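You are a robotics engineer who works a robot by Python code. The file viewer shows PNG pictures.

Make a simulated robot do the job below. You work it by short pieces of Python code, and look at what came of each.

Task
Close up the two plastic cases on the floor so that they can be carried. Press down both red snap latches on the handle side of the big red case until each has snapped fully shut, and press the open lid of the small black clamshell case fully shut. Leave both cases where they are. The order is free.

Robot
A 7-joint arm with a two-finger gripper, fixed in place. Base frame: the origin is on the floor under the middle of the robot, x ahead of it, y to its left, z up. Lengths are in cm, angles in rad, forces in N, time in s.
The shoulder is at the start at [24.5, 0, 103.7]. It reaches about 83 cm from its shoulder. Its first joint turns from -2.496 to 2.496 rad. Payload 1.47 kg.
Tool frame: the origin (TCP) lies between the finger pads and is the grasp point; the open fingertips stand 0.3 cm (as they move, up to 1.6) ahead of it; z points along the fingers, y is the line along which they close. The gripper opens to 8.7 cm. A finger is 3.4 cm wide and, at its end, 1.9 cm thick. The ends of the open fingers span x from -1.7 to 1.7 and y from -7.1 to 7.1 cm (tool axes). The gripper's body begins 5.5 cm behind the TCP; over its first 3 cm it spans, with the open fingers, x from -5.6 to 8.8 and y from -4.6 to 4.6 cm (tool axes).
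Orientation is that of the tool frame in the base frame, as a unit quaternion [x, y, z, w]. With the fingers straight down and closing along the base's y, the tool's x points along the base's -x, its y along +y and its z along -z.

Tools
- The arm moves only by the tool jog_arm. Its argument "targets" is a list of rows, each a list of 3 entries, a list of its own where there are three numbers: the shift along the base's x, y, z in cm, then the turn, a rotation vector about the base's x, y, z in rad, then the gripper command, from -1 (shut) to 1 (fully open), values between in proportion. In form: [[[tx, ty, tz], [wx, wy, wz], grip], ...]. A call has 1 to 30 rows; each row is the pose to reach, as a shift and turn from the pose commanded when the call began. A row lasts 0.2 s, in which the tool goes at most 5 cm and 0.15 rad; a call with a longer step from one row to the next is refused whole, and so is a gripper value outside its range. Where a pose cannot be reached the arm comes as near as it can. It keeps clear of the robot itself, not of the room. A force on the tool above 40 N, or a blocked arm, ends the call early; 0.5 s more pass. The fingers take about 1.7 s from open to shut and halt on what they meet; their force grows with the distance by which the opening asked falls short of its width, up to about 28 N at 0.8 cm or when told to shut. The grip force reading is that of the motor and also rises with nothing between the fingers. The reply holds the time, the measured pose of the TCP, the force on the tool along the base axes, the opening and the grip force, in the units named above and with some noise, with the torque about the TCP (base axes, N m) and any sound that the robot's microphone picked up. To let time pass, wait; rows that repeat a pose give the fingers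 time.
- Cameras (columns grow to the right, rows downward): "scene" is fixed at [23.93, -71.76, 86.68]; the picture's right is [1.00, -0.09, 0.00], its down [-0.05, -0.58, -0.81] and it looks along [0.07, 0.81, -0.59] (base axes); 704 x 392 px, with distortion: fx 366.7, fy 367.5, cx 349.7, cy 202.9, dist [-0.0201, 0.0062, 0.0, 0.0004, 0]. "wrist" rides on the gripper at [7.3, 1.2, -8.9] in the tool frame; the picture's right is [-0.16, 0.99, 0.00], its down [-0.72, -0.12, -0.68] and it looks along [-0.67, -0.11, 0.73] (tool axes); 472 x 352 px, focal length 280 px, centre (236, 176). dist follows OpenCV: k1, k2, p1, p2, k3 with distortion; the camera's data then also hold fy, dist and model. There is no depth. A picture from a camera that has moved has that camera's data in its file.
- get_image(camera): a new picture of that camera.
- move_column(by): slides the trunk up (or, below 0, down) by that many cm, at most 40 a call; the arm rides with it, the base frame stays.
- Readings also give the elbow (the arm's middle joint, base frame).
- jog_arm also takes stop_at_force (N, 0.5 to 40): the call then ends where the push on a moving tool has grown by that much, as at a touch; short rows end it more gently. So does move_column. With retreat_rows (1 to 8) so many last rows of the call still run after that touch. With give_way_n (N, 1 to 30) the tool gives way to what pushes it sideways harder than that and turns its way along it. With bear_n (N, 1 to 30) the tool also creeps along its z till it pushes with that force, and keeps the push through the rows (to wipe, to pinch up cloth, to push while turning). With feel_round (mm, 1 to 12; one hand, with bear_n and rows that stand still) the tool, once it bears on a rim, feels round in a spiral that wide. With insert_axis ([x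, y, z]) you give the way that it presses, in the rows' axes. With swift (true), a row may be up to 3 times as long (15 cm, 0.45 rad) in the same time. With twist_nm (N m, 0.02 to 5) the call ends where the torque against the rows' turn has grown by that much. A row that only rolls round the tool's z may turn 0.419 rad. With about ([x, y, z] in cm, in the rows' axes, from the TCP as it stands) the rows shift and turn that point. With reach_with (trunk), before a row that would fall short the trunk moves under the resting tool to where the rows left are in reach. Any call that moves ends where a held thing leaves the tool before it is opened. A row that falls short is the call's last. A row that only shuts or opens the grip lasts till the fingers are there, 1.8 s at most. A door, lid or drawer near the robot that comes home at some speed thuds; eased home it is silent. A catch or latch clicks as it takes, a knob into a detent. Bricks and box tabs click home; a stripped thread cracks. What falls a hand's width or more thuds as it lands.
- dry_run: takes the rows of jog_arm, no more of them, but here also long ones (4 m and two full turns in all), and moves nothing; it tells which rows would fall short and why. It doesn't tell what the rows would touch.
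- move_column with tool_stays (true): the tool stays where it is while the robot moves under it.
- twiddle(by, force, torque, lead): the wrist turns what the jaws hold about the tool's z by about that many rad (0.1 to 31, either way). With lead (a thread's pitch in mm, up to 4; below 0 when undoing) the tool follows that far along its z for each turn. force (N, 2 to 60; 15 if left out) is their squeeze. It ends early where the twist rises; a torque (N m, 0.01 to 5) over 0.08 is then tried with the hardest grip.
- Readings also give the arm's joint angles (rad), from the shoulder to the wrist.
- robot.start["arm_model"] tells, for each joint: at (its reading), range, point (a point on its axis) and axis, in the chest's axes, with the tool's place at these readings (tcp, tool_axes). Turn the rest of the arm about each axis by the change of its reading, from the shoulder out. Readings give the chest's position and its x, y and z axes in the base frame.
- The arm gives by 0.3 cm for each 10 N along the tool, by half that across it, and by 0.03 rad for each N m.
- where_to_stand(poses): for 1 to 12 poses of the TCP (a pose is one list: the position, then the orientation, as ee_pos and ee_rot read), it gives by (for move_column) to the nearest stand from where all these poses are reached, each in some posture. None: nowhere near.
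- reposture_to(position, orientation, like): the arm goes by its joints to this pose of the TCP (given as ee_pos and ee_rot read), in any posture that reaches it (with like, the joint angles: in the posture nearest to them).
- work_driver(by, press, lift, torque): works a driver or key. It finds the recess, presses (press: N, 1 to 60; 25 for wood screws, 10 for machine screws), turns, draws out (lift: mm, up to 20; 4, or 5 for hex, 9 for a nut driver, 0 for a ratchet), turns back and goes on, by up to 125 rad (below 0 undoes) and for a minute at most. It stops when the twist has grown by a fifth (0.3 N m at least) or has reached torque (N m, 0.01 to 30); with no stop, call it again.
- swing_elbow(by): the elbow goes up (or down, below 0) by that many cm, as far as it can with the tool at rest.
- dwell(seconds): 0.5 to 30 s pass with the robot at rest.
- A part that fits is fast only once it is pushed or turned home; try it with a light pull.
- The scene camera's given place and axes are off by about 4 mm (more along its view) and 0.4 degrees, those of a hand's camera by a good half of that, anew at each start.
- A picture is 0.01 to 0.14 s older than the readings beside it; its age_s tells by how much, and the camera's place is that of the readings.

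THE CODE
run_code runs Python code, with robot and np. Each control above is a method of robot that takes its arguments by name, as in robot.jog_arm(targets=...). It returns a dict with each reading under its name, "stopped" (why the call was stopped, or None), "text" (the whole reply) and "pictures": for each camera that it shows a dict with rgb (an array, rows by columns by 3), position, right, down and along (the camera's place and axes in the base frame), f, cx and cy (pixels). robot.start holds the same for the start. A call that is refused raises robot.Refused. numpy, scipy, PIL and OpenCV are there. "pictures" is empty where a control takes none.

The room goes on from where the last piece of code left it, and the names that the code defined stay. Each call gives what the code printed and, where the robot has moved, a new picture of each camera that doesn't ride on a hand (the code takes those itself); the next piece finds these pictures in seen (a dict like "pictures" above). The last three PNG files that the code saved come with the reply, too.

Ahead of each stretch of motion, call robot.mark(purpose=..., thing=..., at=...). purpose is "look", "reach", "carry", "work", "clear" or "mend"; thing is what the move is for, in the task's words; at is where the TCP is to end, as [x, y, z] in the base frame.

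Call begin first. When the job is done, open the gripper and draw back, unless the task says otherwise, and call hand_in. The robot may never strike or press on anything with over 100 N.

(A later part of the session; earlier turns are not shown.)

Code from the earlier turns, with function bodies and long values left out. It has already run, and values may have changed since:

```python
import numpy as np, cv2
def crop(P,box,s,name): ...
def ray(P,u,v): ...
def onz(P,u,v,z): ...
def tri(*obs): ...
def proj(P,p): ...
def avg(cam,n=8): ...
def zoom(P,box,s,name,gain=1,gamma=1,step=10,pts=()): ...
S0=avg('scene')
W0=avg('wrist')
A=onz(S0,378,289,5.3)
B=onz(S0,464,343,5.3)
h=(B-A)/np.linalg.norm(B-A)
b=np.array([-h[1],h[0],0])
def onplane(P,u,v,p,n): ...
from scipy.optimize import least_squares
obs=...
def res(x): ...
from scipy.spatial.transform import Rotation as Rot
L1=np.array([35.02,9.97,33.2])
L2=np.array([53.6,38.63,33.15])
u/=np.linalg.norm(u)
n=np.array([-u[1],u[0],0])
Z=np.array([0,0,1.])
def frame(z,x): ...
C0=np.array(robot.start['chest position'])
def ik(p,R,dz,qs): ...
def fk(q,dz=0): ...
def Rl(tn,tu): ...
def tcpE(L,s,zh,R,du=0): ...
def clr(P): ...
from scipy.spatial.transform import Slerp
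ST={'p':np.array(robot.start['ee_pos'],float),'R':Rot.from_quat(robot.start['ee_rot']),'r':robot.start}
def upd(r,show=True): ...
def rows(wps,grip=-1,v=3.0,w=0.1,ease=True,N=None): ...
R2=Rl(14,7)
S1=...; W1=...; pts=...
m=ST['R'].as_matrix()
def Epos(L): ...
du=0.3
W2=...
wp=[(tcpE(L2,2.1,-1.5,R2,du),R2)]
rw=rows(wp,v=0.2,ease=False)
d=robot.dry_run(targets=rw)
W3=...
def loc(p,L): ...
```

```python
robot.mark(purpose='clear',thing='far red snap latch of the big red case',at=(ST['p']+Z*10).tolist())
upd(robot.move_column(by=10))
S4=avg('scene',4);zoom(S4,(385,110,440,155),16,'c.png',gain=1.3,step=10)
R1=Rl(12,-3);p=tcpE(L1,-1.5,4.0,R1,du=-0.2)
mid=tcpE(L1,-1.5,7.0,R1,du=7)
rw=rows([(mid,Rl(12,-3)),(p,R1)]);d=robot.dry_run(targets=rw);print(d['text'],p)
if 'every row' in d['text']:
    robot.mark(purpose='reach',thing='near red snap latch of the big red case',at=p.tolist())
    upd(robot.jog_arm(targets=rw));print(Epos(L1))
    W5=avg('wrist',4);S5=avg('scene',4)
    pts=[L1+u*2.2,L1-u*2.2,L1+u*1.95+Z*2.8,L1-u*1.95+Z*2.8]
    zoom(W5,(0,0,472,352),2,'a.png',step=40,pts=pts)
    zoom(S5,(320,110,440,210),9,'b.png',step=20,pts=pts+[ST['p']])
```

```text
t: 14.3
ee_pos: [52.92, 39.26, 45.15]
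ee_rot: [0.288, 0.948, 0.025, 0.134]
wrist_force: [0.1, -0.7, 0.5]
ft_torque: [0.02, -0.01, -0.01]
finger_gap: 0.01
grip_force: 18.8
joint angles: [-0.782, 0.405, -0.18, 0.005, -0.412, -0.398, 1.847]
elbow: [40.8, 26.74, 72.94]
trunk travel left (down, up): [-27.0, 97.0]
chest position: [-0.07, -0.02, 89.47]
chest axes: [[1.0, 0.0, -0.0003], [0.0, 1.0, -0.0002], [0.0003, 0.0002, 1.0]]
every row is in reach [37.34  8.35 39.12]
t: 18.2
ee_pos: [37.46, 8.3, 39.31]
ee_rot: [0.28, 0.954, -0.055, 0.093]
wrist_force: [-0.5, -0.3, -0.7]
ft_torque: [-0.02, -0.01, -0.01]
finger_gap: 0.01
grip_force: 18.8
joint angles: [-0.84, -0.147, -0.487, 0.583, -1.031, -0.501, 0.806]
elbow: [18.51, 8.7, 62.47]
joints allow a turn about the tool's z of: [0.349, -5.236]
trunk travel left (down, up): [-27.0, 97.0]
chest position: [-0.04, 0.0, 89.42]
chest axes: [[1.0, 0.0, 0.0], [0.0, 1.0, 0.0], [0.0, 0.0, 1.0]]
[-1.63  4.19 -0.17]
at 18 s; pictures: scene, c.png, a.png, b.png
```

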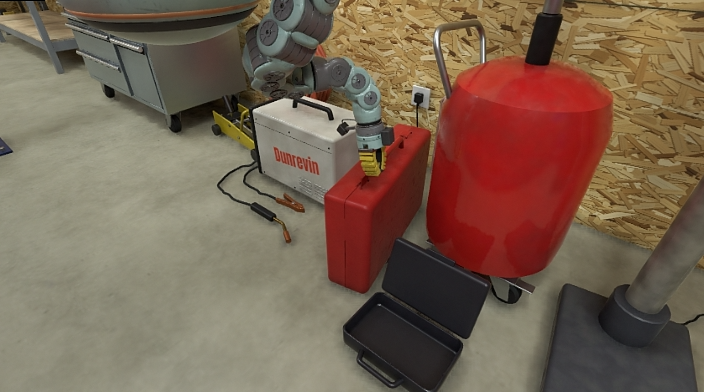

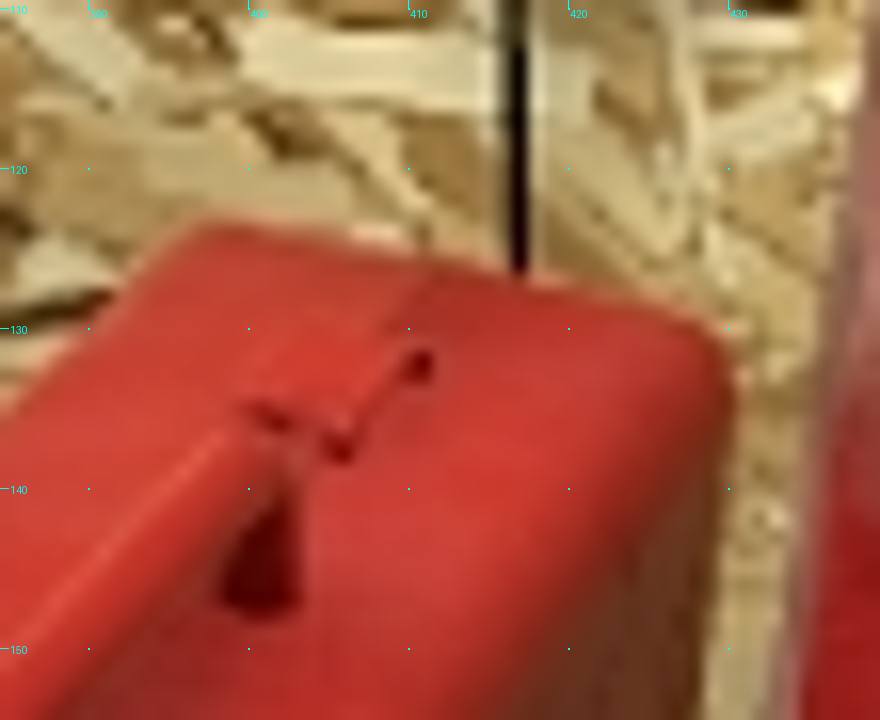

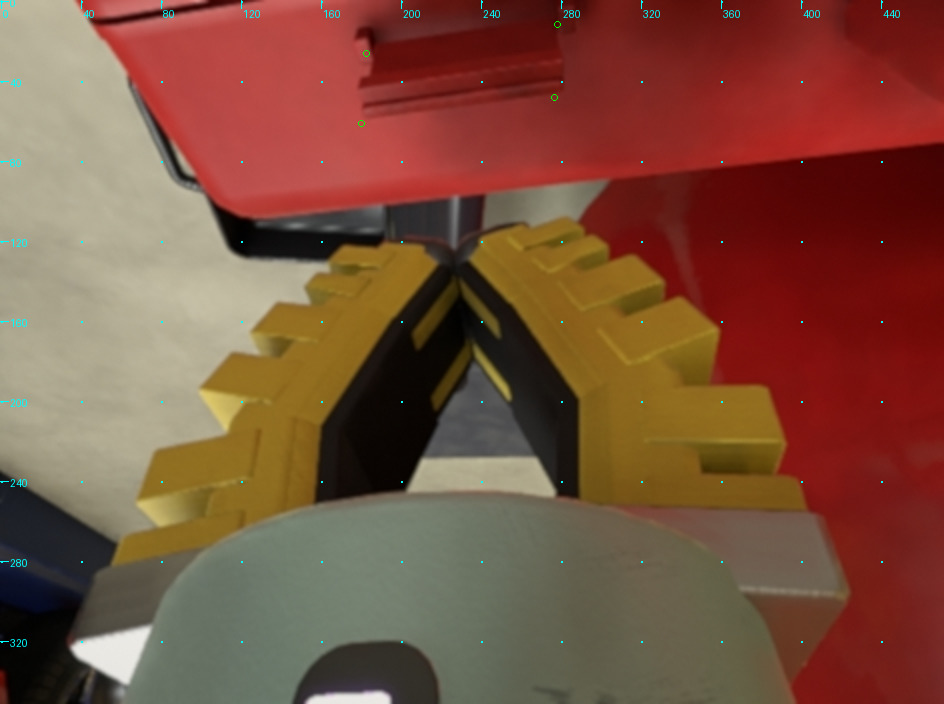

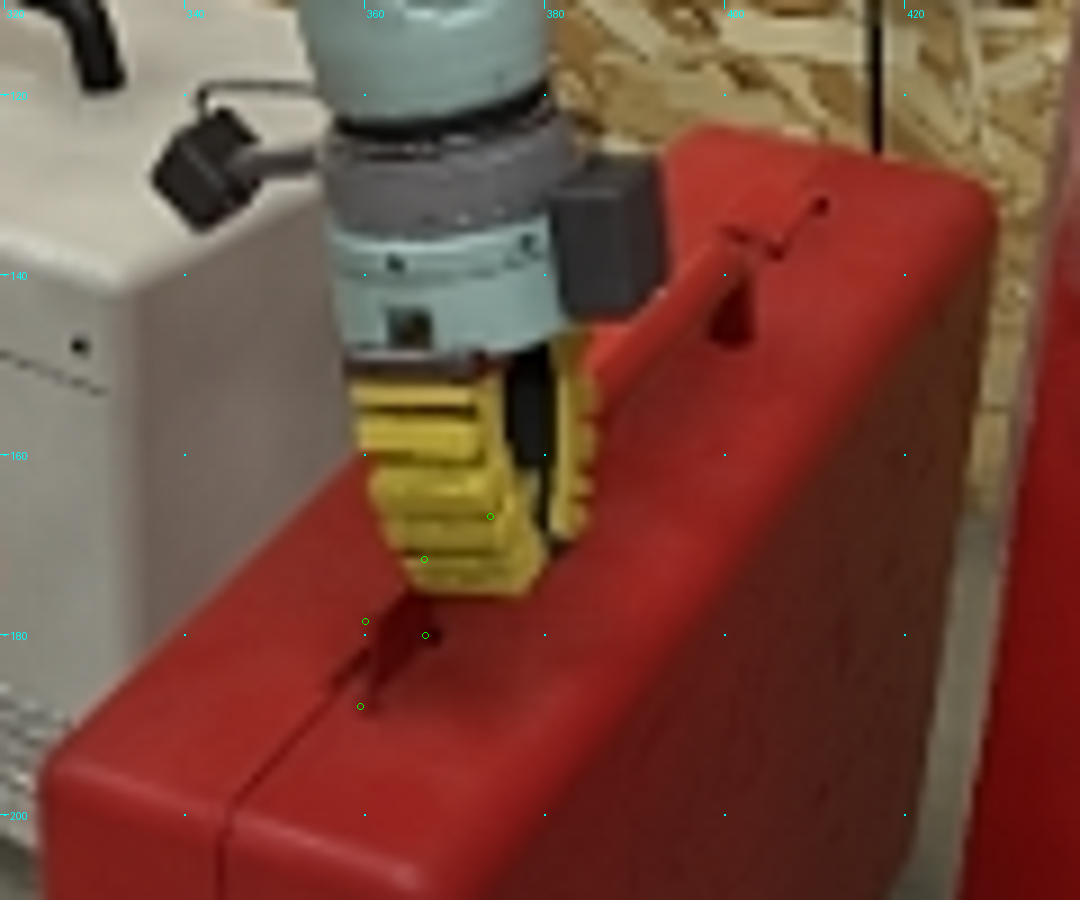

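```python
du=-0.05
wp=[(tcpE(L1,s,zh,R1,du),R1) for s,zh in ((-1.3,2.6),(-0.6,1.8),(0.9,1.8),(2.2,1.5))]
rw=rows(wp,v=0.5);d=robot.dry_run(targets=rw);print(d['text'],len(rw))
if 'every row' in d['text']:
    robot.mark(purpose='work',thing='near red snap latch of the big red case',at=wp[-1][0].tolist())
    r=upd(robot.jog_arm(targets=rw,stop_at_force=6));print(Epos(L1))
    W6=robot.get_image(camera='wrist')['pictures']['wrist']
    zoom(W6,(100,0,360,200),4,'a.png',step=20,pts=pts)
    if not r['stopped']:
        rw=rows([(tcpE(L1,2.25,-1.4,R1,du),R1)],v=0.2,ease=False)
        robot.mark(purpose='work',thing='near red snap latch of the big red case',at=tcpE(L1,2.25,0.2,R1,du).tolist())
        upd(robot.jog_arm(targets=rw,stop_at_force=22));print(Epos(L1))
        W7=avg('wrist',4)
        zoom(W7,(160,70,300,140),7,'b.png',gain=1.6,step=10)
```

```text
every row is in reach 14
t: 21.4
ee_pos: [34.43, 10.39, 36.39]
ee_rot: [0.28, 0.954, -0.055, 0.093]
wrist_force: [0.6, 0.2, -0.1]
ft_torque: [0.01, 0.02, 0.01]
finger_gap: 0.01
grip_force: 17.8
joint angles: [-0.812, -0.159, -0.529, 0.525, -1.11, -0.436, 0.965]
elbow: [16.21, 9.24, 62.75]
joints allow a turn about the tool's z of: [0.0, -5.585]
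trunk travel left (down, up): [-27.0, 97.0]
chest position: [-0.03, -0.01, 89.42]
chest axes: [[1.0, 0.0, 0.0001], [0.0, 1.0, -0.0001], [-0.0001, 0.0001, 1.0]]
[ 2.05  1.27 -0.07]
t: 24.2
ee_pos: [34.22, 10.41, 35.22]
ee_rot: [0.279, 0.954, -0.054, 0.092]
wrist_force: [-0.8, -0.8, 5.0]
ft_torque: [0.1, -0.02, 0.02]
finger_gap: 0.01
grip_force: 17.3
joint angles: [-0.735, -0.164, -0.497, 0.506, -1.065, -0.424, 0.972]
elbow: [16.31, 9.16, 61.95]
joints allow a turn about the tool's z of: [0.0, -5.585]
trunk travel left (down, up): [-27.0, 97.0]
chest position: [0.09, -0.04, 89.42]
chest axes: [[1.0, 0.0, 0.0001], [0.0, 1.0, -0.0001], [-0.0001, 0.0001, 1.0]]
heard: click
stopped in row 12: the force on the tool changed by as much as was asked; the commanded pose now lies on the row's line, as far along as the tool got
[ 2.24  0.11 -0.17]
at 24 s; pictures: scene, a.png, b.png
```

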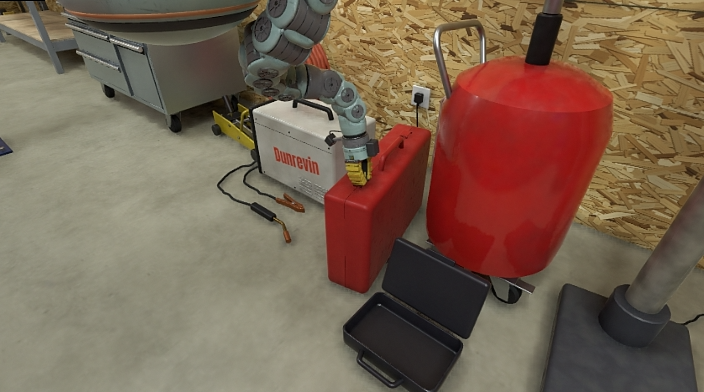

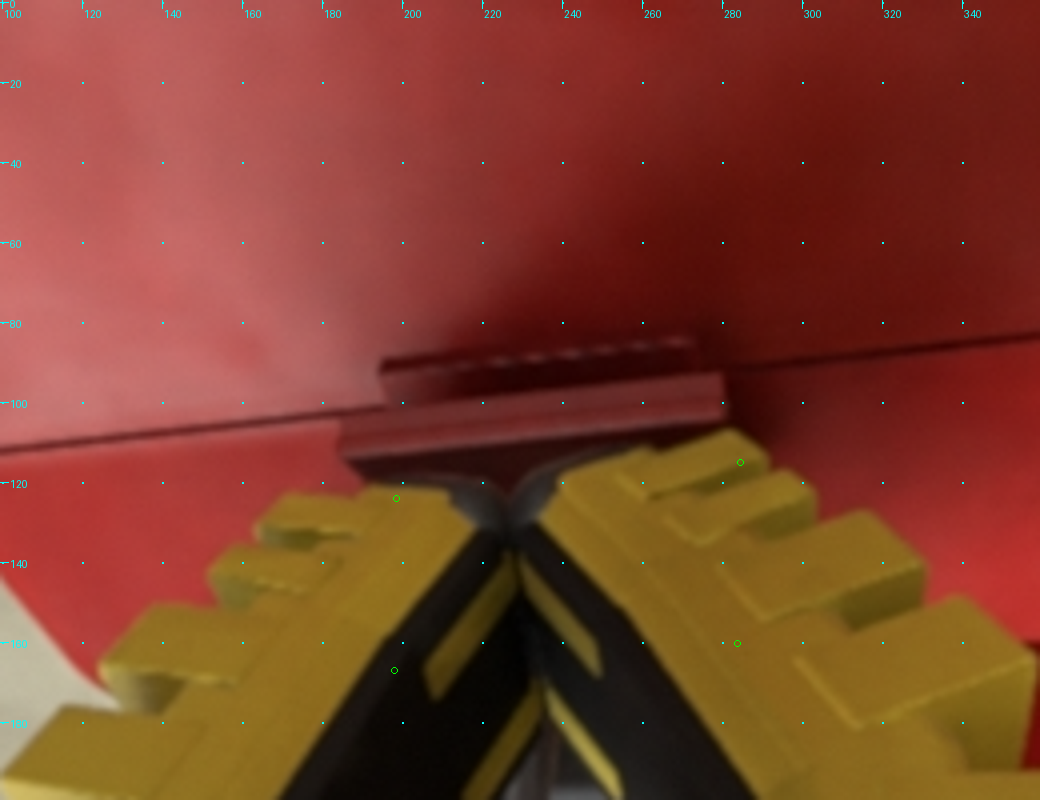

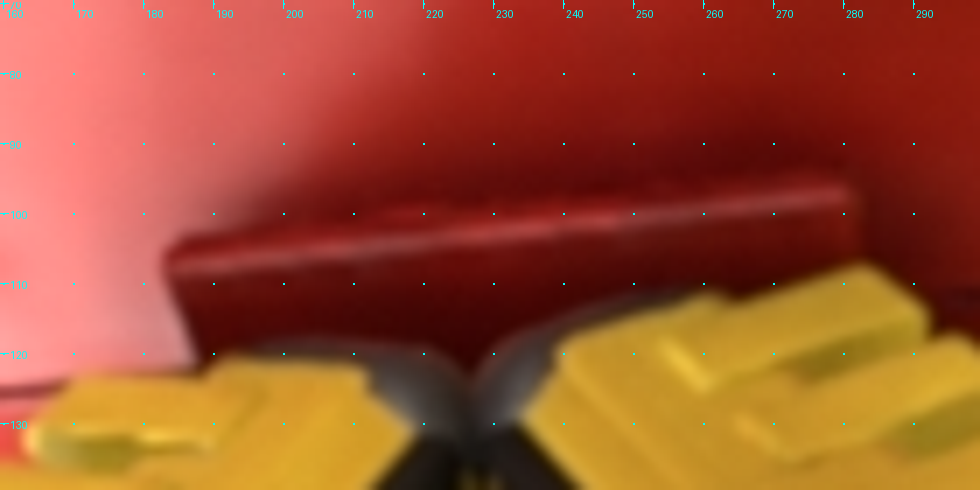

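```python
for z in (0,.3,.6):
    p1=onz(W7,183,107.7,L1[2]+z);p2=onz(W7,281.3,97,L1[2]+z);print(z,loc(p1,L1),loc(p2,L1),round(np.linalg.norm(p1-p2),2))
print('body bottom',onplane(S1,172,116,np.zeros(3),np.array([0,1.,0])),onplane(S1,276,35,np.zeros(3),np.array([0,1.,0])))
M=(A+B)/2;M[2]=0
def bl(p): e=np.array(p)-M;return np.array([e@h,e@b,e[2]])
def wb(hh,bb,z): return M+h*hh+b*bb+Z*z
print('M',M,'tank',bl([73.88,9.84,0]),'red corner',bl([35.15,0,33]))
print('front right corner',[bl(tri((S0,432,394),(W5,116,126))[0])],tri((S0,432,394),(W5,116,126))[1])
for uv in [(193,103),(225,99),(231,99),(241,98)]:
    print(uv,[bl(onz(W5,*uv,z)) for z in (5,19,20,21)])
def dred(p):
    l=loc(p,L1);d=np.maximum(0,[max(-5.9-l[0],l[0]-7.4),l[1]+.3,max(-9-l[2],l[2]-43)]);return np.linalg.norm(d)
def dtank(p): return np.hypot(max(0,np.hypot(p[0]-73.88,p[1]-9.84)-19.2),max(0,p[2]-58))
def Rb(t,yaw=0):
    th=np.radians(t);return frame(-Z*np.cos(th)+b*np.sin(th),Rot.from_rotvec(Z*np.radians(yaw)).apply(-b))
def tip(hh,bb,z,R): return wb(hh,bb,z)-1.4*R.as_matrix()[:,2]
qn=np.array(ST['r']['joint angles'])
for dz in (-18,-21,-24,-27):
    q=qn.copy()
    for p,R,d_ in [(np.array([40,3,40.]),Rb(15,-40),-6),(tip(2,10.5,18-6-dz,Rb(25)),Rb(25),-6)]+[(tip(2,bb,z,Rb(t)),Rb(t),dz) for bb,z,t in ((10.5,18,25),(4,19,20),(-3,19,12),(-9,15,8),(-13,9,5),(-13,5,5))]:
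        q,e=ik(p,R,d_,q);P=fk(q,d_)[2]
        print(d_,p,round(e,2),q,'elb',P[9],'red',round(min(map(dred,P[:14])),1),'tank',round(min(map(dtank,P[:15])),1))
```

```text
0 [ 2.45  0.   -2.17] [2.44 0.   1.93] 4.11
0.3 [ 2.7   0.3  -2.06] [2.69 0.3  1.92] 3.97
0.6 [ 2.95  0.6  -1.94] [2.94 0.6  1.9 ] 3.83
body bottom [-5.01  0.   58.09] [17.17  0.   72.55]
M [ 47.72 -11.94   0.  ] tank [ 2.69 33.93  0.  ] red corner [-17.32  -0.66  33.  ]
front right corner [array([ 13.36, -16.37,   4.78])] [0.5, 0.5]
(193, 103) [array([ 5.19, -0.12,  5.  ]), array([-7.08,  2.06, 19.  ]), array([-7.95,  2.22, 20.  ]), array([-8.83,  2.37, 21.  ])]
(225, 99) [array([3.75, 5.88, 5.  ]), array([-8.03,  6.02, 19.  ]), array([-8.87,  6.03, 20.  ]), array([-9.71,  6.05, 21.  ])]
(231, 99) [array([3.66, 6.99, 5.  ]), array([-8.09,  6.76, 19.  ]), array([-8.93,  6.74, 20.  ]), array([-9.77,  6.73, 21.  ])]
(241, 98) [array([3.28, 8.82, 5.  ]), array([-8.34,  7.97, 19.  ]), array([-9.17,  7.91, 20.  ]), array([-10.  ,   7.85,  21.  ])]
-6 [40.  3. 40.] 0.0 [-0.06 -0.21 -0.37  0.64 -0.33 -0.56 -0.58] elb [21.77  7.02 61.28] red 24.7 tank 18.1
-6 [56.2  -6.45 31.27] 0.0 [ 0.68  0.06 -0.1   0.29  0.24 -0.43 -1.49] elb [36.67 -5.08 56.38] red 23.9 tank 10.0
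-18 [56.2  -6.45 19.27] 0.0 [ 0.68  0.06 -0.1   0.29  0.24 -0.43 -1.49] elb [36.67 -5.08 44.38] red 12.4 tank 10.0
-18 [ 51.63 -10.91  20.32] 0.0 [ 0.75  0.03 -0.05  0.35  0.25 -0.49 -1.53] elb [33.97 -6.3  44.38] red 12.8 tank 15.4
-18 [ 46.76 -15.67  20.37] 0.0 [ 0.8   0.02  0.    0.38  0.22 -0.52 -1.57] elb [31.96 -7.81 44.52] red 13.9 tank 20.6
-18 [ 42.53 -19.79  16.39] 0.0 [ 0.88  0.05  0.04  0.3   0.23 -0.45 -1.72] elb [ 30.99 -10.26  43.87] red 15.1 tank 25.6
-18 [ 39.72 -22.53  10.39] 0.05 [ 1.04  0.2   0.    0.01  0.15 -0.22 -1.94] elb [ 34.02 -16.46  45.2 ] red 19.9 tank 28.5
-18 [ 39.72 -22.53   6.39] 3.12 [ 1.04  0.18  0.    0.    0.16 -0.17 -1.95] elb [ 33.24 -14.86  44.12] red 17.7 tank 28.4
-6 [40.  3. 40.] 0.0 [-0.06 -0.21 -0.37  0.64 -0.33 -0.56 -0.58] elb [21.77  7.02 61.28] red 24.7 tank 18.1
-6 [56.2  -6.45 34.27] 0.0 [ 0.69  0.03 -0.12  0.35  0.19 -0.49 -1.45] elb [36.34 -4.19 57.04] red 24.4 tank 10.0
-21 [56.2  -6.45 19.27] 0.0 [ 0.69  0.03 -0.12  0.35  0.19 -0.49 -1.45] elb [36.34 -4.19 42.04] red 9.8 tank 10.0
-21 [ 51.63 -10.91  20.32] 0.0 [ 0.76  0.01 -0.07  0.41  0.2  -0.55 -1.51] elb [33.94 -5.63 42.14] red 10.5 tank 15.4
-21 [ 46.76 -15.67  20.37] 0.0 [ 0.83  0.   -0.02  0.43  0.17 -0.58 -1.57] elb [32.03 -7.28 42.28] red 11.8 tank 20.6
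-21 [ 42.53 -19.79  16.39] 0.0 [ 0.92  0.03  0.03  0.36  0.19 -0.52 -1.71] elb [30.59 -9.46 41.44] red 13.0 tank 25.6
-21 [ 39.72 -22.53  10.39] 0.0 [ 0.97  0.09  0.04  0.21  0.17 -0.38 -1.84] elb [ 31.33 -12.5   40.75] red 14.6 tank 28.8
-21 [ 39.72 -22.53   6.39] 0.8 [ 1.04  0.2   0.    0.    0.15 -0.2  -1.94] elb [ 33.83 -16.08  41.93] red 17.8 tank 28.4
-6 [40.  3. 40.] 0.0 [-0.06 -0.21 -0.37  0.64 -0.33 -0.56 -0.58] elb [21.77  7.02 61.28] red 24.7 tank 18.1
-6 [56.2  -6.45 37.27] 0.0 [ 0.68  0.02 -0.15  0.41  0.14 -0.54 -1.43] elb [36.38 -3.49 57.9 ] red 25.2 tank 10.0
-24 [56.2  -6.45 19.27] 0.0 [ 0.68  0.02 -0.15  0.41  0.14 -0.54 -1.43] elb [36.38 -3.49 39.9 ] red 7.6 tank 10.0
-24 [ 51.63 -10.91  20.32] 0.0 [ 0.76  0.   -0.1   0.46  0.15 -0.61 -1.5 ] elb [34.25 -5.12 40.05] red 8.4 tank 15.4
-24 [ 46.76 -15.67  20.37] 0.0 [ 0.84 -0.   -0.05  0.48  0.13 -0.64 -1.58] elb [32.43 -6.9  40.17] red 9.6 tank 20.6
-24 [ 42.53 -19.79  16.39] 0.0 [ 0.96  0.01  0.    0.42  0.15 -0.57 -1.71] elb [30.65 -8.88 39.15] red 10.7 tank 25.6
-24 [ 39.72 -22.53  10.39] 0.0 [ 1.01  0.06  0.03  0.29  0.14 -0.45 -1.82] elb [ 30.48 -11.15  38.01] red 12.0 tank 28.8
-24 [ 39.72 -22.53   6.39] 0.0 [ 1.02  0.11  0.02  0.17  0.13 -0.34 -1.87] elb [ 31.93 -13.09  37.78] red 13.2 tank 28.6
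-6 [40.  3. 40.] 0.0 [-0.06 -0.21 -0.37  0.64 -0.33 -0.56 -0.58] elb [21.77  7.02 61.28] red 24.7 tank 18.1
-6 [56.2  -6.45 40.27] 0.0 [ 0.66  0.01 -0.17  0.45  0.08 -0.6  -1.41] elb [36.71 -2.95 58.91] red 26.1 tank 10.0
-27 [56.2  -6.45 19.27] 0.0 [ 0.66  0.01 -0.17  0.45  0.08 -0.6  -1.41] elb [36.71 -2.95 37.91] red 5.7 tank 10.0
-27 [ 51.63 -10.91  20.32] 0.0 [ 0.76 -0.   -0.13  0.5   0.1  -0.66 -1.5 ] elb [34.82 -4.76 38.1 ] red 6.2 tank 15.4
-27 [ 46.76 -15.67  20.37] 0.0 [ 0.81 -0.    0.03  0.52  0.3  -0.68 -1.44] elb [31.43 -8.38 38.07] red 9.0 tank 20.6
-27 [ 42.53 -19.79  16.39] 0.0 [ 0.91  0.    0.07  0.46  0.3  -0.62 -1.6 ] elb [29.42 -9.79 37.08] red 10.3 tank 25.6
-27 [ 39.72 -22.53  10.39] 0.0 [ 0.94  0.03  0.08  0.35  0.25 -0.51 -1.74] elb [ 29.12 -11.06  35.69] red 11.0 tank 28.9
-27 [ 39.72 -22.53   6.39] 0.0 [ 0.93  0.07  0.07  0.26  0.22 -0.43 -1.79] elb [ 30.31 -11.81  34.94] red 11.1 tank 28.9
at 24 s; pictures: none, as the robot has not moved
```

```python
for uv in [(303,91),(291,108)]:
    o,d=ray(W5,*uv);d2=d[:2]/np.linalg.norm(d[:2]);q=np.array([73.88,9.84])-o[:2]
    print('tank tangent r',abs(q[0]*d2[1]-q[1]*d2[0]),'z',o[2]+d[2]*(q@d2)/np.linalg.norm(d[:2]))
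def tcpF(hh,bb,z,R):
    m=R.as_matrix();return wb(hh,bb,z)-1.5*m[:,2]-1.5*m[:,0]
def Fpos():
    m=ST['R'].as_matrix();return bl(ST['p']+1.5*m[:,2]+1.5*m[:,0])
Ra=Rb(30);pe=tcpF(4,6.5,40.5,Ra)
sl=Slerp([0,1],Rot.concatenate([ST['R'],Ra]))
wp=[(ST['p']+Z*2.6-n*0.6,sl(0.02)),(np.array([43,2,40.5]),sl(0.5)),(pe,Ra)]
rw=rows(wp,v=2.5,w=0.09);d=robot.dry_run(targets=rw);print(d['text'],len(rw),pe)
if 'every row' in d['text']:
    robot.mark(purpose='reach',thing='open lid of the small black clamshell case',at=pe.tolist())
    r=upd(robot.jog_arm(targets=rw));print(Fpos())
    W8=avg('wrist',4);S8=avg('scene',4)
    lp=[wb(hh,bb,z) for hh in (-13,13) for bb,z in ((8,20),(6,20.6),(0,4.8),(-16.4,4.8))]
    zoom(W8,(0,0,472,352),2,'a.png',step=40,pts=lp,gamma=.7)
    zoom(S8,(335,115,435,205),10,'b.png',gain=1.2,step=20)
    qn=np.array(r['joint angles'])
    for dz in (-16,-19,-22):
        P=fk(qn,dz)[2];print(dz,[round(float(dred(x)),1) for x in P])
```

```text
tank tangent r 12.310230003694464 z -3.6584475709181774
tank tangent r 15.286473034275748 z 1.8686094394035422
would fall short: row 8, 9, 10, 11, 12, 13, 14, 15, 16, 17, 18, 19, 20, 21 (row 8: the arm would meet the robot's body; short by 0.8 cm and 0.035 rad; another posture of the arm reaches the last pose; with reach_with the robot looks for a place from which the rows are in reach) 21 [55.56 -9.88 42.55]
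at 24 s; pictures: scene
```

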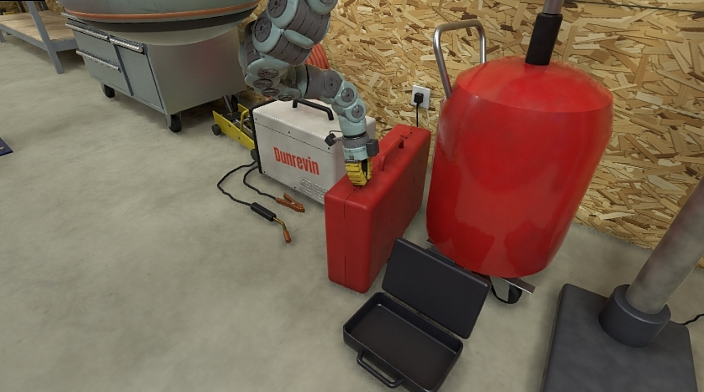

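```python
cands={}
for nm,wp in {
 'a':[(ST['p']+Z*2.2-n*0.8,sl(0.02)),(np.array([43,4,38.]),frame(-Z+b*0.0,[-1,0.1,0])),(np.array([50,-4,38.5]),frame(-Z+b*0.25,[-1,-.5,0])),(tcpF(4,6.5,37.5,Ra),Ra)],
 'b':[(ST['p']+Z*2.2-n*0.8,sl(0.02)),(np.array([46,0,38.]),sl(0.35)),(tcpF(4,6.5,36,Ra),Ra)],
 'c':[(ST['p']+Z*2.2-n*0.8,sl(0.02)),(np.array([46,0,38.]),frame(-Z+b*0.1,[-1,-.1,0])),(tcpF(4,6.5,36,Ra),Ra)],
 'd':[(ST['p']+Z*2.2-n*0.8,sl(0.02)),(np.array([46,0,38.]),frame(-Z+b*0.1,[-1,-.1,0])),(tcpF(4,6.5,39,Ra),Ra)],
}.items():
    rw=rows(wp,v=2.5,w=0.09);cands[nm]=(wp,rw);print(nm,len(rw),robot.dry_run(targets=rw)['text'])
```

```text
a 23 every row is in reach
b 22 would fall short: row 7, 8, 9, 10, 11, 12, 13, 14, 15, 16, 17, 18, 19, 20, 21, 22 (row 7: the arm would meet the robot's body; short by 0.6 cm and 0.017 rad; another posture of the arm reaches the last pose; with reach_with the robot looks for a place from which the rows are in reach)
c 22 every row is in reach
d 22 every row is in reach
at 24 s; pictures: scene
```

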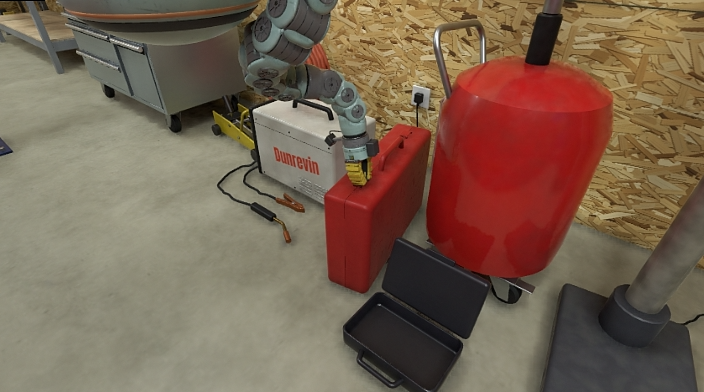

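```python
wp,rw=cands['c']
robot.mark(purpose='reach',thing='open lid of the small black clamshell case',at=wp[-1][0].tolist())
r=upd(robot.jog_arm(targets=rw));print(Fpos())
W8=avg('wrist',4);S8=avg('scene',4)
lp=[wb(hh,bb,z) for hh in (-13,13) for bb,z in ((8,20),(6,20.6),(0,4.8),(-16.4,4.8))]
zoom(W8,(0,0,472,352),2,'a.png',step=40,pts=lp,gamma=.7)
zoom(S8,(335,115,435,205),10,'b.png',gain=1.2,step=20)
qn=np.array(r['joint angles'])
for dz in (-16,-19,-22):
    P=fk(qn,dz)[2];print(dz,[round(float(dred(x)),1) for x in P])
print(P)
```

```text
t: 29.1
ee_pos: [55.59, -9.7, 37.91]
ee_rot: [-0.363, 0.895, 0.098, 0.241]
wrist_force: [-1.0, 0.6, -0.9]
ft_torque: [0.03, 0.03, 0.01]
finger_gap: 0.01
grip_force: 18.5
joint angles: [0.545, 0.044, 0.115, 0.375, 0.74, -0.503, -1.332]
elbow: [33.37, -9.9, 58.13]
joints allow a turn about the tool's z of: [5.061, -1.745]
trunk travel left (down, up): [-27.0, 97.0]
chest position: [-0.09, 0.07, 89.55]
chest axes: [[1.0, 0.0, 0.0001], [0.0, 1.0, 0.0001], [-0.0001, -0.0001, 1.0]]
[ 3.9   6.65 35.86]
-16 [55.1, 46.6, 42.0, 37.3, 32.7, 28.2, 24.1, 20.6, 18.2, 17.5, 19.3, 22.0, 23.4, 23.3, 21.6, 22.1]
-19 [52.1, 43.6, 39.0, 34.3, 29.7, 25.3, 21.2, 17.8, 15.6, 15.1, 17.0, 20.0, 21.7, 22.1, 21.1, 22.1]
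-22 [49.1, 40.7, 36.0, 31.4, 26.8, 22.4, 18.4, 15.2, 13.2, 12.9, 15.1, 18.3, 20.4, 21.3, 20.9, 22.1]
[[ 24.58  -0.06  81.75]
 [ 24.58  -0.06  73.25]
 [ 24.76  -0.17  68.55]
 [ 25.11  -0.38  63.87]
 [ 25.64  -0.7   59.21]
 [ 25.88  -1.48  54.59]
 [ 25.84  -2.71  50.05]
 [ 27.27  -4.74  46.05]
 [ 29.95  -7.28  43.16]
 [ 33.53  -9.99  41.76]
 [ 37.5  -12.49  42.05]
 [ 41.59 -15.06  42.36]
 [ 45.77 -16.37  40.65]
 [ 49.11 -16.18  37.35]
 [ 51.26 -14.07  32.16]
 [ 55.65  -9.77  21.58]]
at 29 s; pictures: scene, a.png, b.png
```

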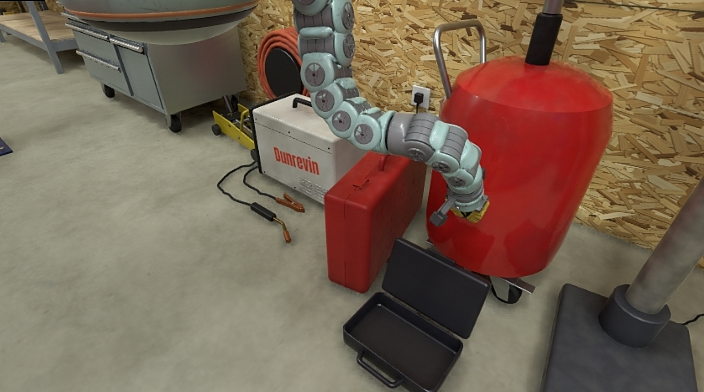

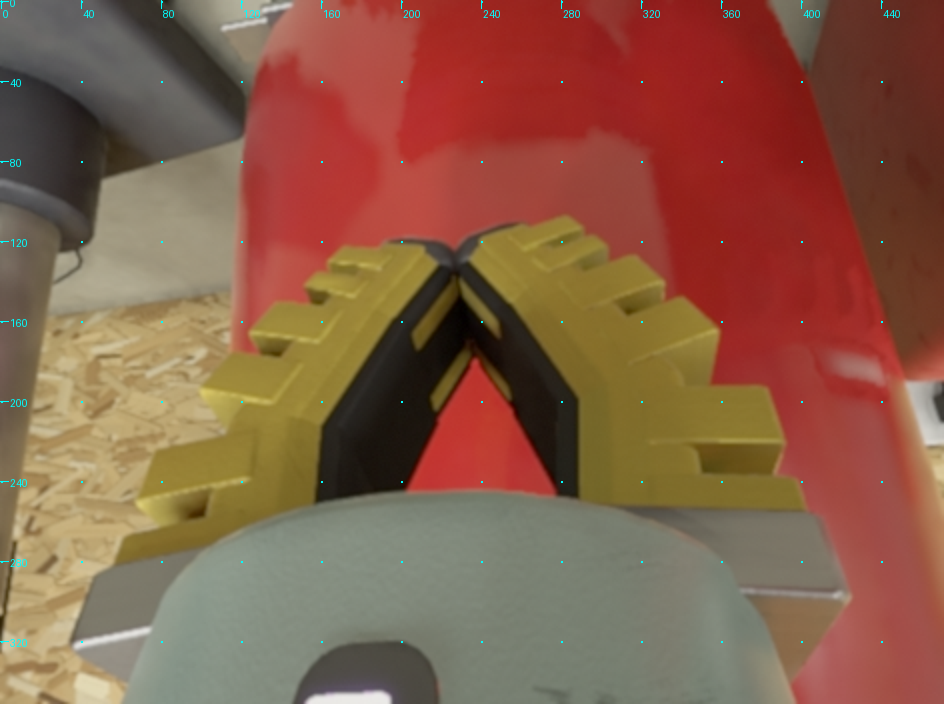

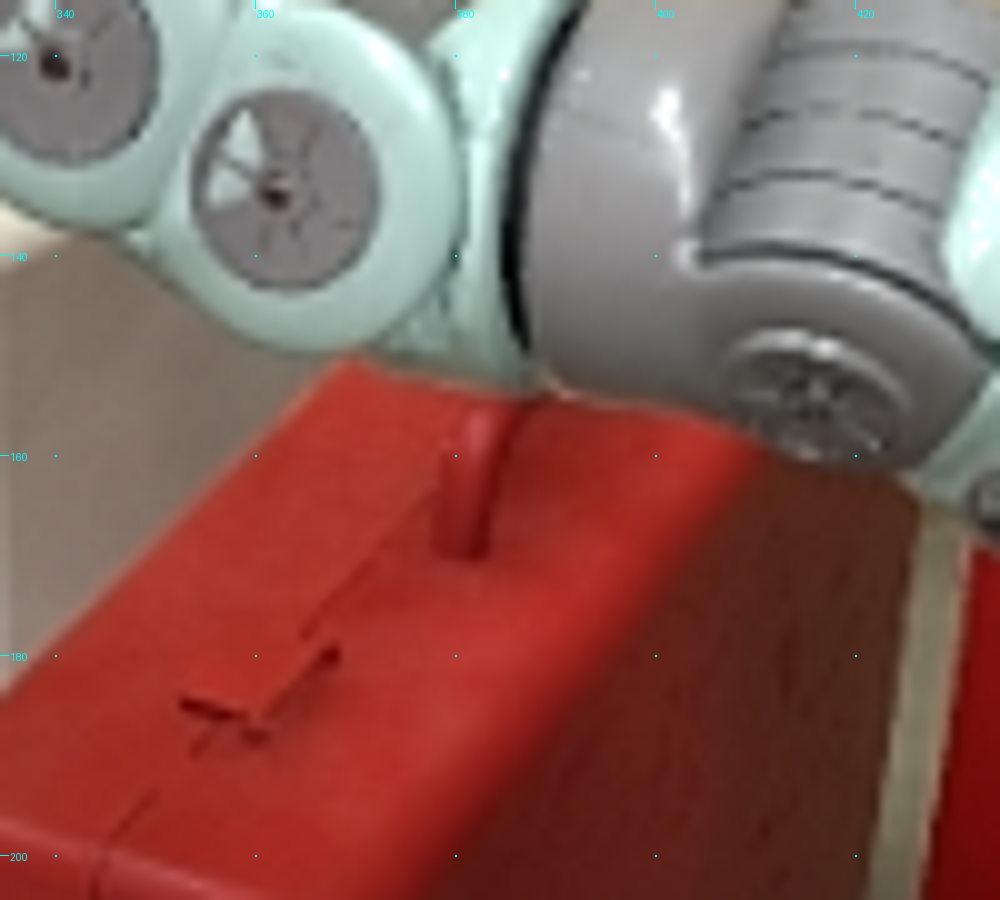

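```python
obs=obs[:8]+[(W8,119,100),(W8,115,160),(W8,411,62),(W8,433,130),(W8,445,170)]
def res(x):
    r=[]
    for P,uu,vv in obs:
        o,d=ray(P,uu,vv);d2=d[:2]/np.linalg.norm(d[:2]);q=x[:2]-o[:2]
        r.append(abs(q[0]*d2[1]-q[1]*d2[0])-x[2])
    return r
s=least_squares(res,[74,10,19]);print('tank',s.x,s.fun,bl([*s.x[:2],0]))
p=tcpF(4,9.9,17.8,Ra);m=Ra.as_matrix()
for t in ([-5.6,0,-5.5],[-1.7,0,1.5],[8.8,0,-5.5],[1.7,0,-1],[1.7,0,-3]):
    q=p+m@np.array(t);print(t,bl(q),np.linalg.norm(q[:2]-s.x[:2])-s.x[2])
zoom(S8,(370,180,510,350),6,'a.png',gain=1.3,gamma=.7,step=20,pts=lp+[ST['p']])
```

```text
tank [73.73  9.74 19.24] [-0.35 -0.18 -0.02  0.05 -0.18  0.04  0.01  0.06 -0.01  0.09  0.18  0.19
  0.13] [ 2.65 33.76  0.  ]
[-5.6, 0, -5.5] [ 4.   12.55 27.41] 2.013628500164355
[-1.7, 0, 1.5] [ 4.   12.67 19.4 ] 1.891374607756834
[8.8, 0, -5.5] [ 4.    0.08 20.21] 14.468633162726494
[1.7, 0, -1] [ 4.    8.48 19.87] 6.0787615246681135
[1.7, 0, -3] [ 4.    7.48 21.6 ] 7.077402756911457
at 29 s; pictures: a.png
```

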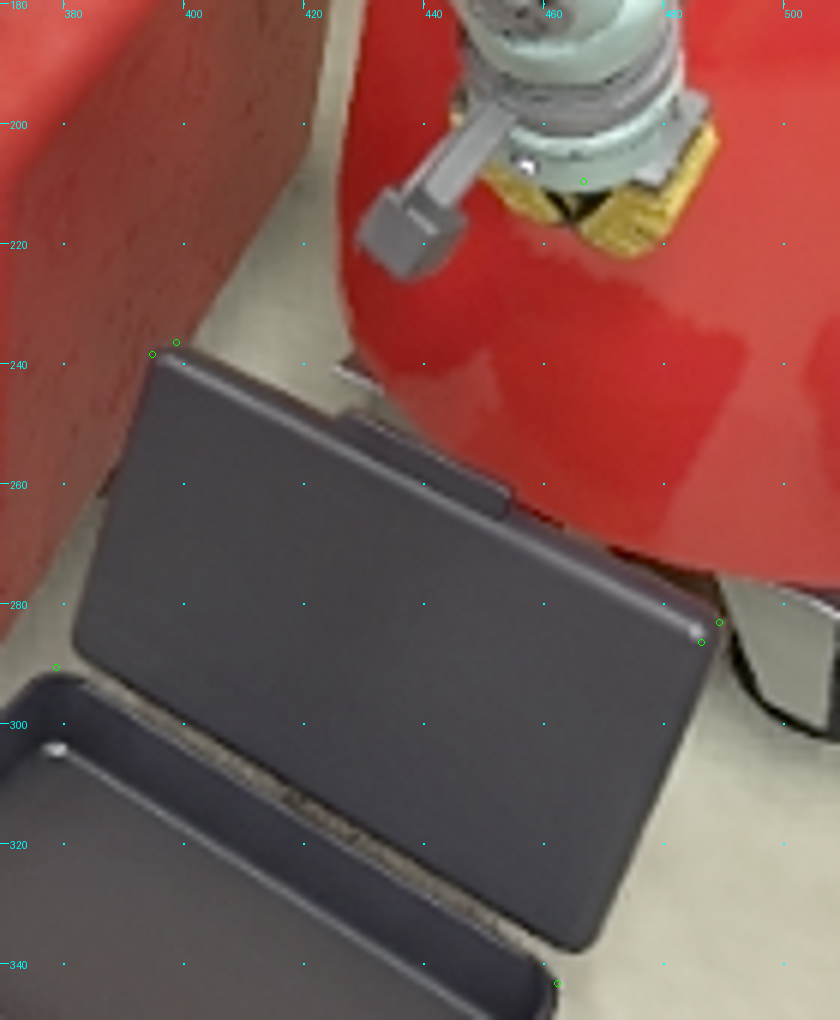

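```python
p=tcpF(4,9.8,34.8,Ra)
robot.mark(purpose='reach',thing='open lid of the small black clamshell case',at=tcpF(4,9.8,22,Ra).tolist())
r=upd(robot.jog_arm(targets=rows([(p,Ra)],v=1.0)),False);print(Fpos(),r['wrist_force'],r['stopped'])
if not r['stopped'] and np.linalg.norm(r['wrist_force'])<3:
    r=upd(robot.move_column(by=-13));print(Fpos())
    W9=avg('wrist',4);S9=avg('scene',4)
    lp=[wb(hh,bb,z) for hh in (-13,-4,0,4,8,13) for bb,z in ((8,20),(6,20.6))]
    zoom(W9,(0,0,472,352),2,'a.png',step=40,pts=lp,gamma=.7)
    zoom(S9,(370,180,510,350),6,'b.png',gain=1.3,gamma=.7,step=20)
```

```text
[ 3.89  9.87 34.89] [0.7, 0.1, -1.0] None
t: 32.6
ee_pos: [57.84, -7.56, 23.79]
ee_rot: [-0.363, 0.895, 0.099, 0.24]
wrist_force: [-0.1, 0.0, 0.2]
ft_torque: [0.02, -0.01, 0.0]
finger_gap: 0.01
grip_force: 18.4
joint angles: [0.471, 0.059, 0.077, 0.349, 0.658, -0.476, -1.304]
elbow: [35.48, -8.69, 44.93]
trunk travel left (down, up): [-14.0, 110.0]
chest position: [-0.02, 0.11, 76.45]
chest axes: [[1.0, 0.0, 0.0002], [0.0, 1.0, 0.0], [-0.0002, 0.0, 1.0]]
[ 3.93  9.76 21.74]
at 33 s; pictures: scene, a.png, b.png
```

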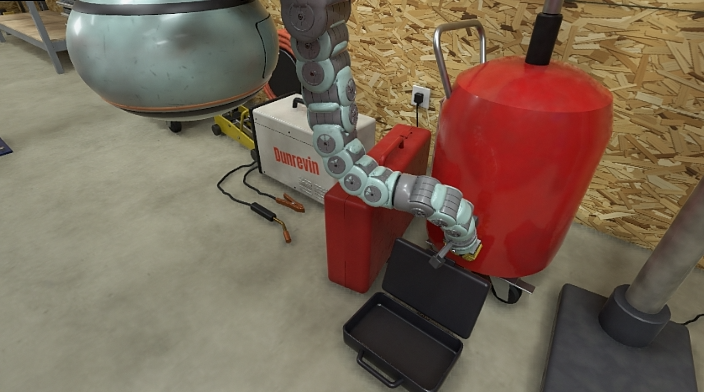

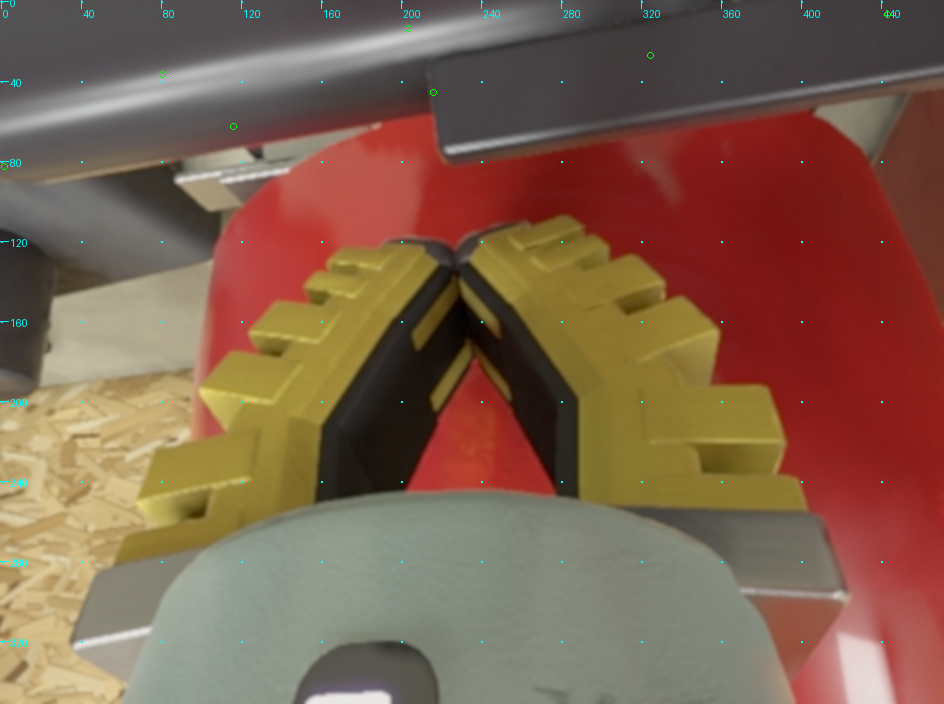

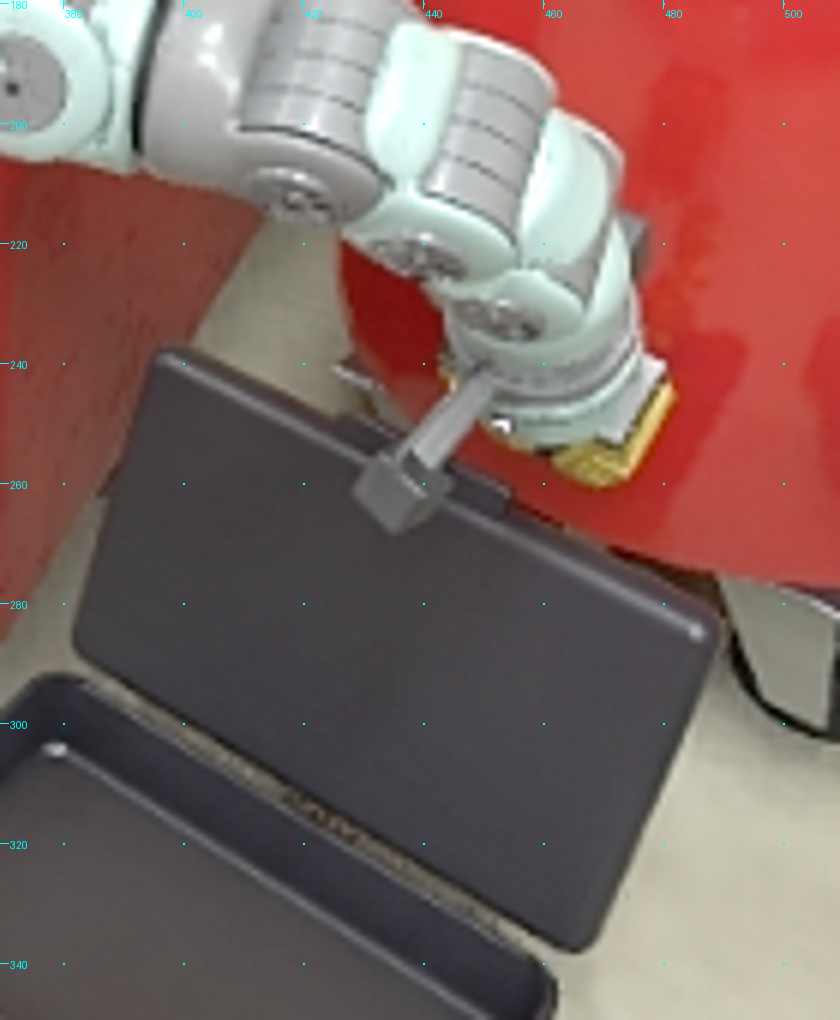

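```python
p,e=tri((W9,222,75),(S0,454,261.5));print('tab corner',bl(p),e)
p2,e=tri((W9,214,31),(S0,452.5,265.5));print('tab root',bl(p2),e)
if bl(p)[1]<7.4:
    robot.mark(purpose='reach',thing='open lid of the small black clamshell case',at=(ST['p']-Z*3.8).tolist())
    r=upd(robot.move_column(by=-3.8,stop_at_force=4));print(Fpos())
    W10=avg('wrist',4);S10=avg('scene',4)
    zoom(W10,(0,0,472,352),2,'a.png',step=40,pts=lp+[p],gamma=.7)
    zoom(S10,(370,180,510,350),6,'b.png',gain=1.3,gamma=.7,step=20)
```

```text
tab corner [ 3.76  7.19 21.92] [0.03, 0.03]
tab root [ 3.81  6.59 20.86] [0.1, 0.1]
t: 35.2
ee_pos: [57.91, -7.48, 20.94]
ee_rot: [-0.363, 0.895, 0.098, 0.24]
wrist_force: [0.9, 0.3, -0.3]
ft_torque: [0.0, -0.04, 0.0]
finger_gap: 0.01
grip_force: 18.0
joint angles: [0.464, 0.059, 0.079, 0.351, 0.658, -0.476, -1.295]
elbow: [35.45, -8.47, 41.74]
trunk travel left (down, up): [-10.9, 113.1]
chest position: [0.03, -0.17, 73.46]
chest axes: [[1.0, 0.0, -0.0002], [0.0, 1.0, -0.0002], [0.0002, 0.0002, 1.0]]
stopped: the force on the tool changed by as much as was asked; the commanded pose is now the measured one
[ 3.93  9.86 18.89]
at 35 s; pictures: scene, a.png, b.png
```

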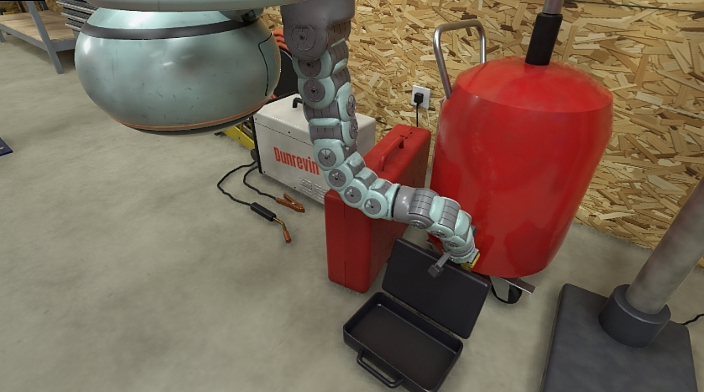

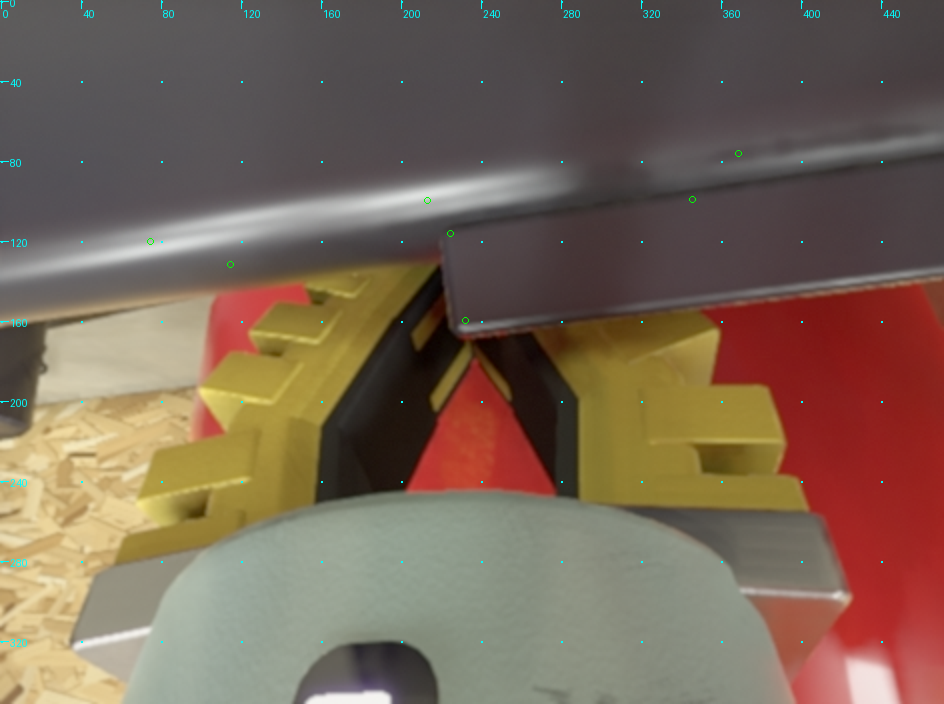

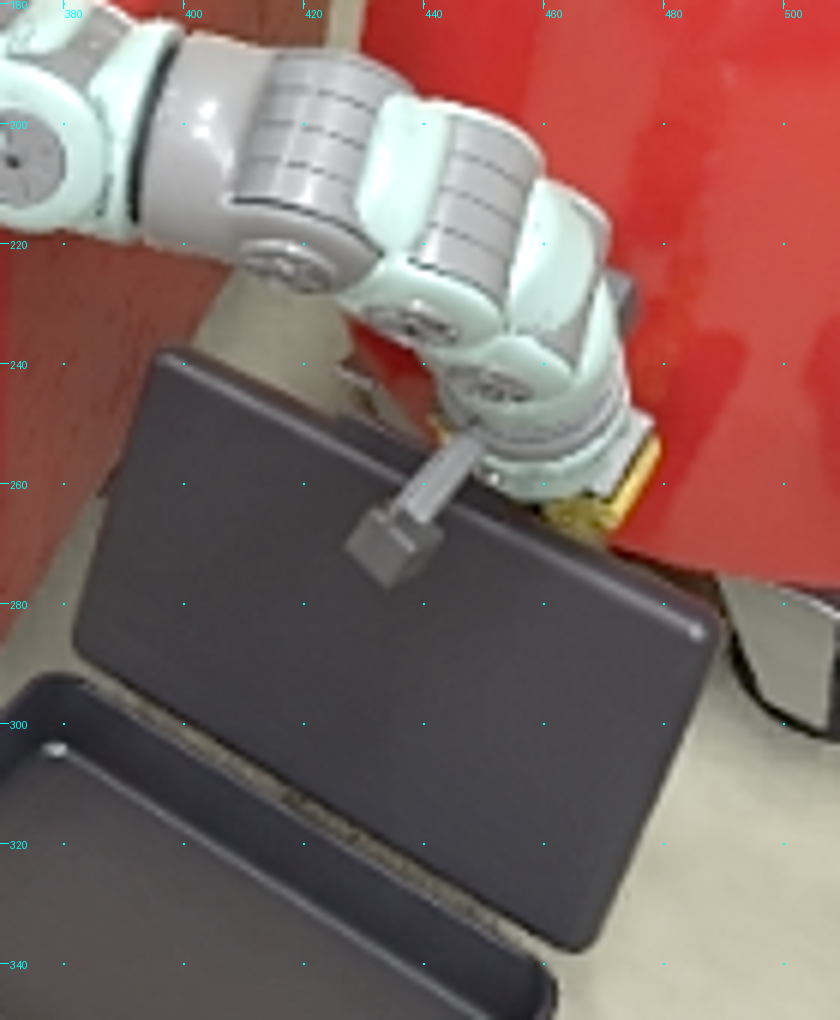

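```python
H=np.array([0.5,4.8])
def arc(al,rho,off,t,hh=3.9):
    a=np.radians(al);F=H+rho*np.array([-np.cos(a),np.sin(a)])+off*np.array([np.sin(a),np.cos(a)]);R=Rb(t)
    return tcpF(hh,F[0],F[1],R),R
wp=[arc(*x) for x in ((100,15.7,3.3,26),(90,15.2,2.9,22),(75,14.8,2.3,18),(58,14.4,2.1,15))]
full=wp+[arc(*x) for x in ((45,14.2,2.1,13),(30,14,2.1,12),(15,14,2.1,10),(0,14,0.5,10))]
print(robot.dry_run(targets=rows(full,v=1.5))['text'])
rw=rows(wp,v=1.0,w=0.04);d=robot.dry_run(targets=rw);print(d['text'],len(rw))
if 'every row' in d['text']:
    robot.mark(purpose='work',thing='open lid of the small black clamshell case',at=wp[-1][0].tolist())
    r=upd(robot.jog_arm(targets=rw,stop_at_force=8));print(Fpos())
    W11=avg('wrist',4);S11=avg('scene',4)
    zoom(W11,(0,0,472,352),2,'a.png',step=40,gamma=.7)
    zoom(S11,(320,220,500,392),6,'b.png',gain=1.3,gamma=.7,step=20)
    P=fk(np.array(r['joint angles']),r['chest position'][2]-C0[2])[2];print([round(float(dred(x)),1) for x in P])
```

```text
would fall short: row 24, 25, 26 (row 24: the arm is stretched; short by 0.7 cm and 0.0 rad; the last pose is in reach with the trunk moved by -5.0 cm; with reach_with the robot looks for a place from which the rows are in reach)
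every row is in reach 19
t: 42.1
ee_pos: [47.4, -17.8, 20.01]
ee_rot: [-0.373, 0.918, 0.051, 0.122]
wrist_force: [-0.1, 0.1, -0.7]
ft_torque: [0.02, -0.01, 0.02]
finger_gap: 0.01
grip_force: 18.5
joint angles: [0.606, 0.031, 0.234, 0.382, 0.728, -0.527, -1.389]
elbow: [29.99, -12.95, 42.53]
joints allow a turn about the tool's z of: [5.236, -1.745]
trunk travel left (down, up): [-10.9, 113.1]
chest position: [0.07, -0.15, 73.45]
chest axes: [[1.0, 0.0, 0.0002], [0.0, 1.0, -0.0001], [-0.0002, 0.0001, 1.0]]
heard: thud
[ 3.97 -5.38 18.17]
[49.3, 40.9, 36.2, 31.6, 27.0, 22.8, 19.6, 17.5, 16.5, 16.6, 18.2, 20.8, 22.4, 22.7, 21.7, 21.0]
at 42 s; pictures: scene, a.png, b.png
```

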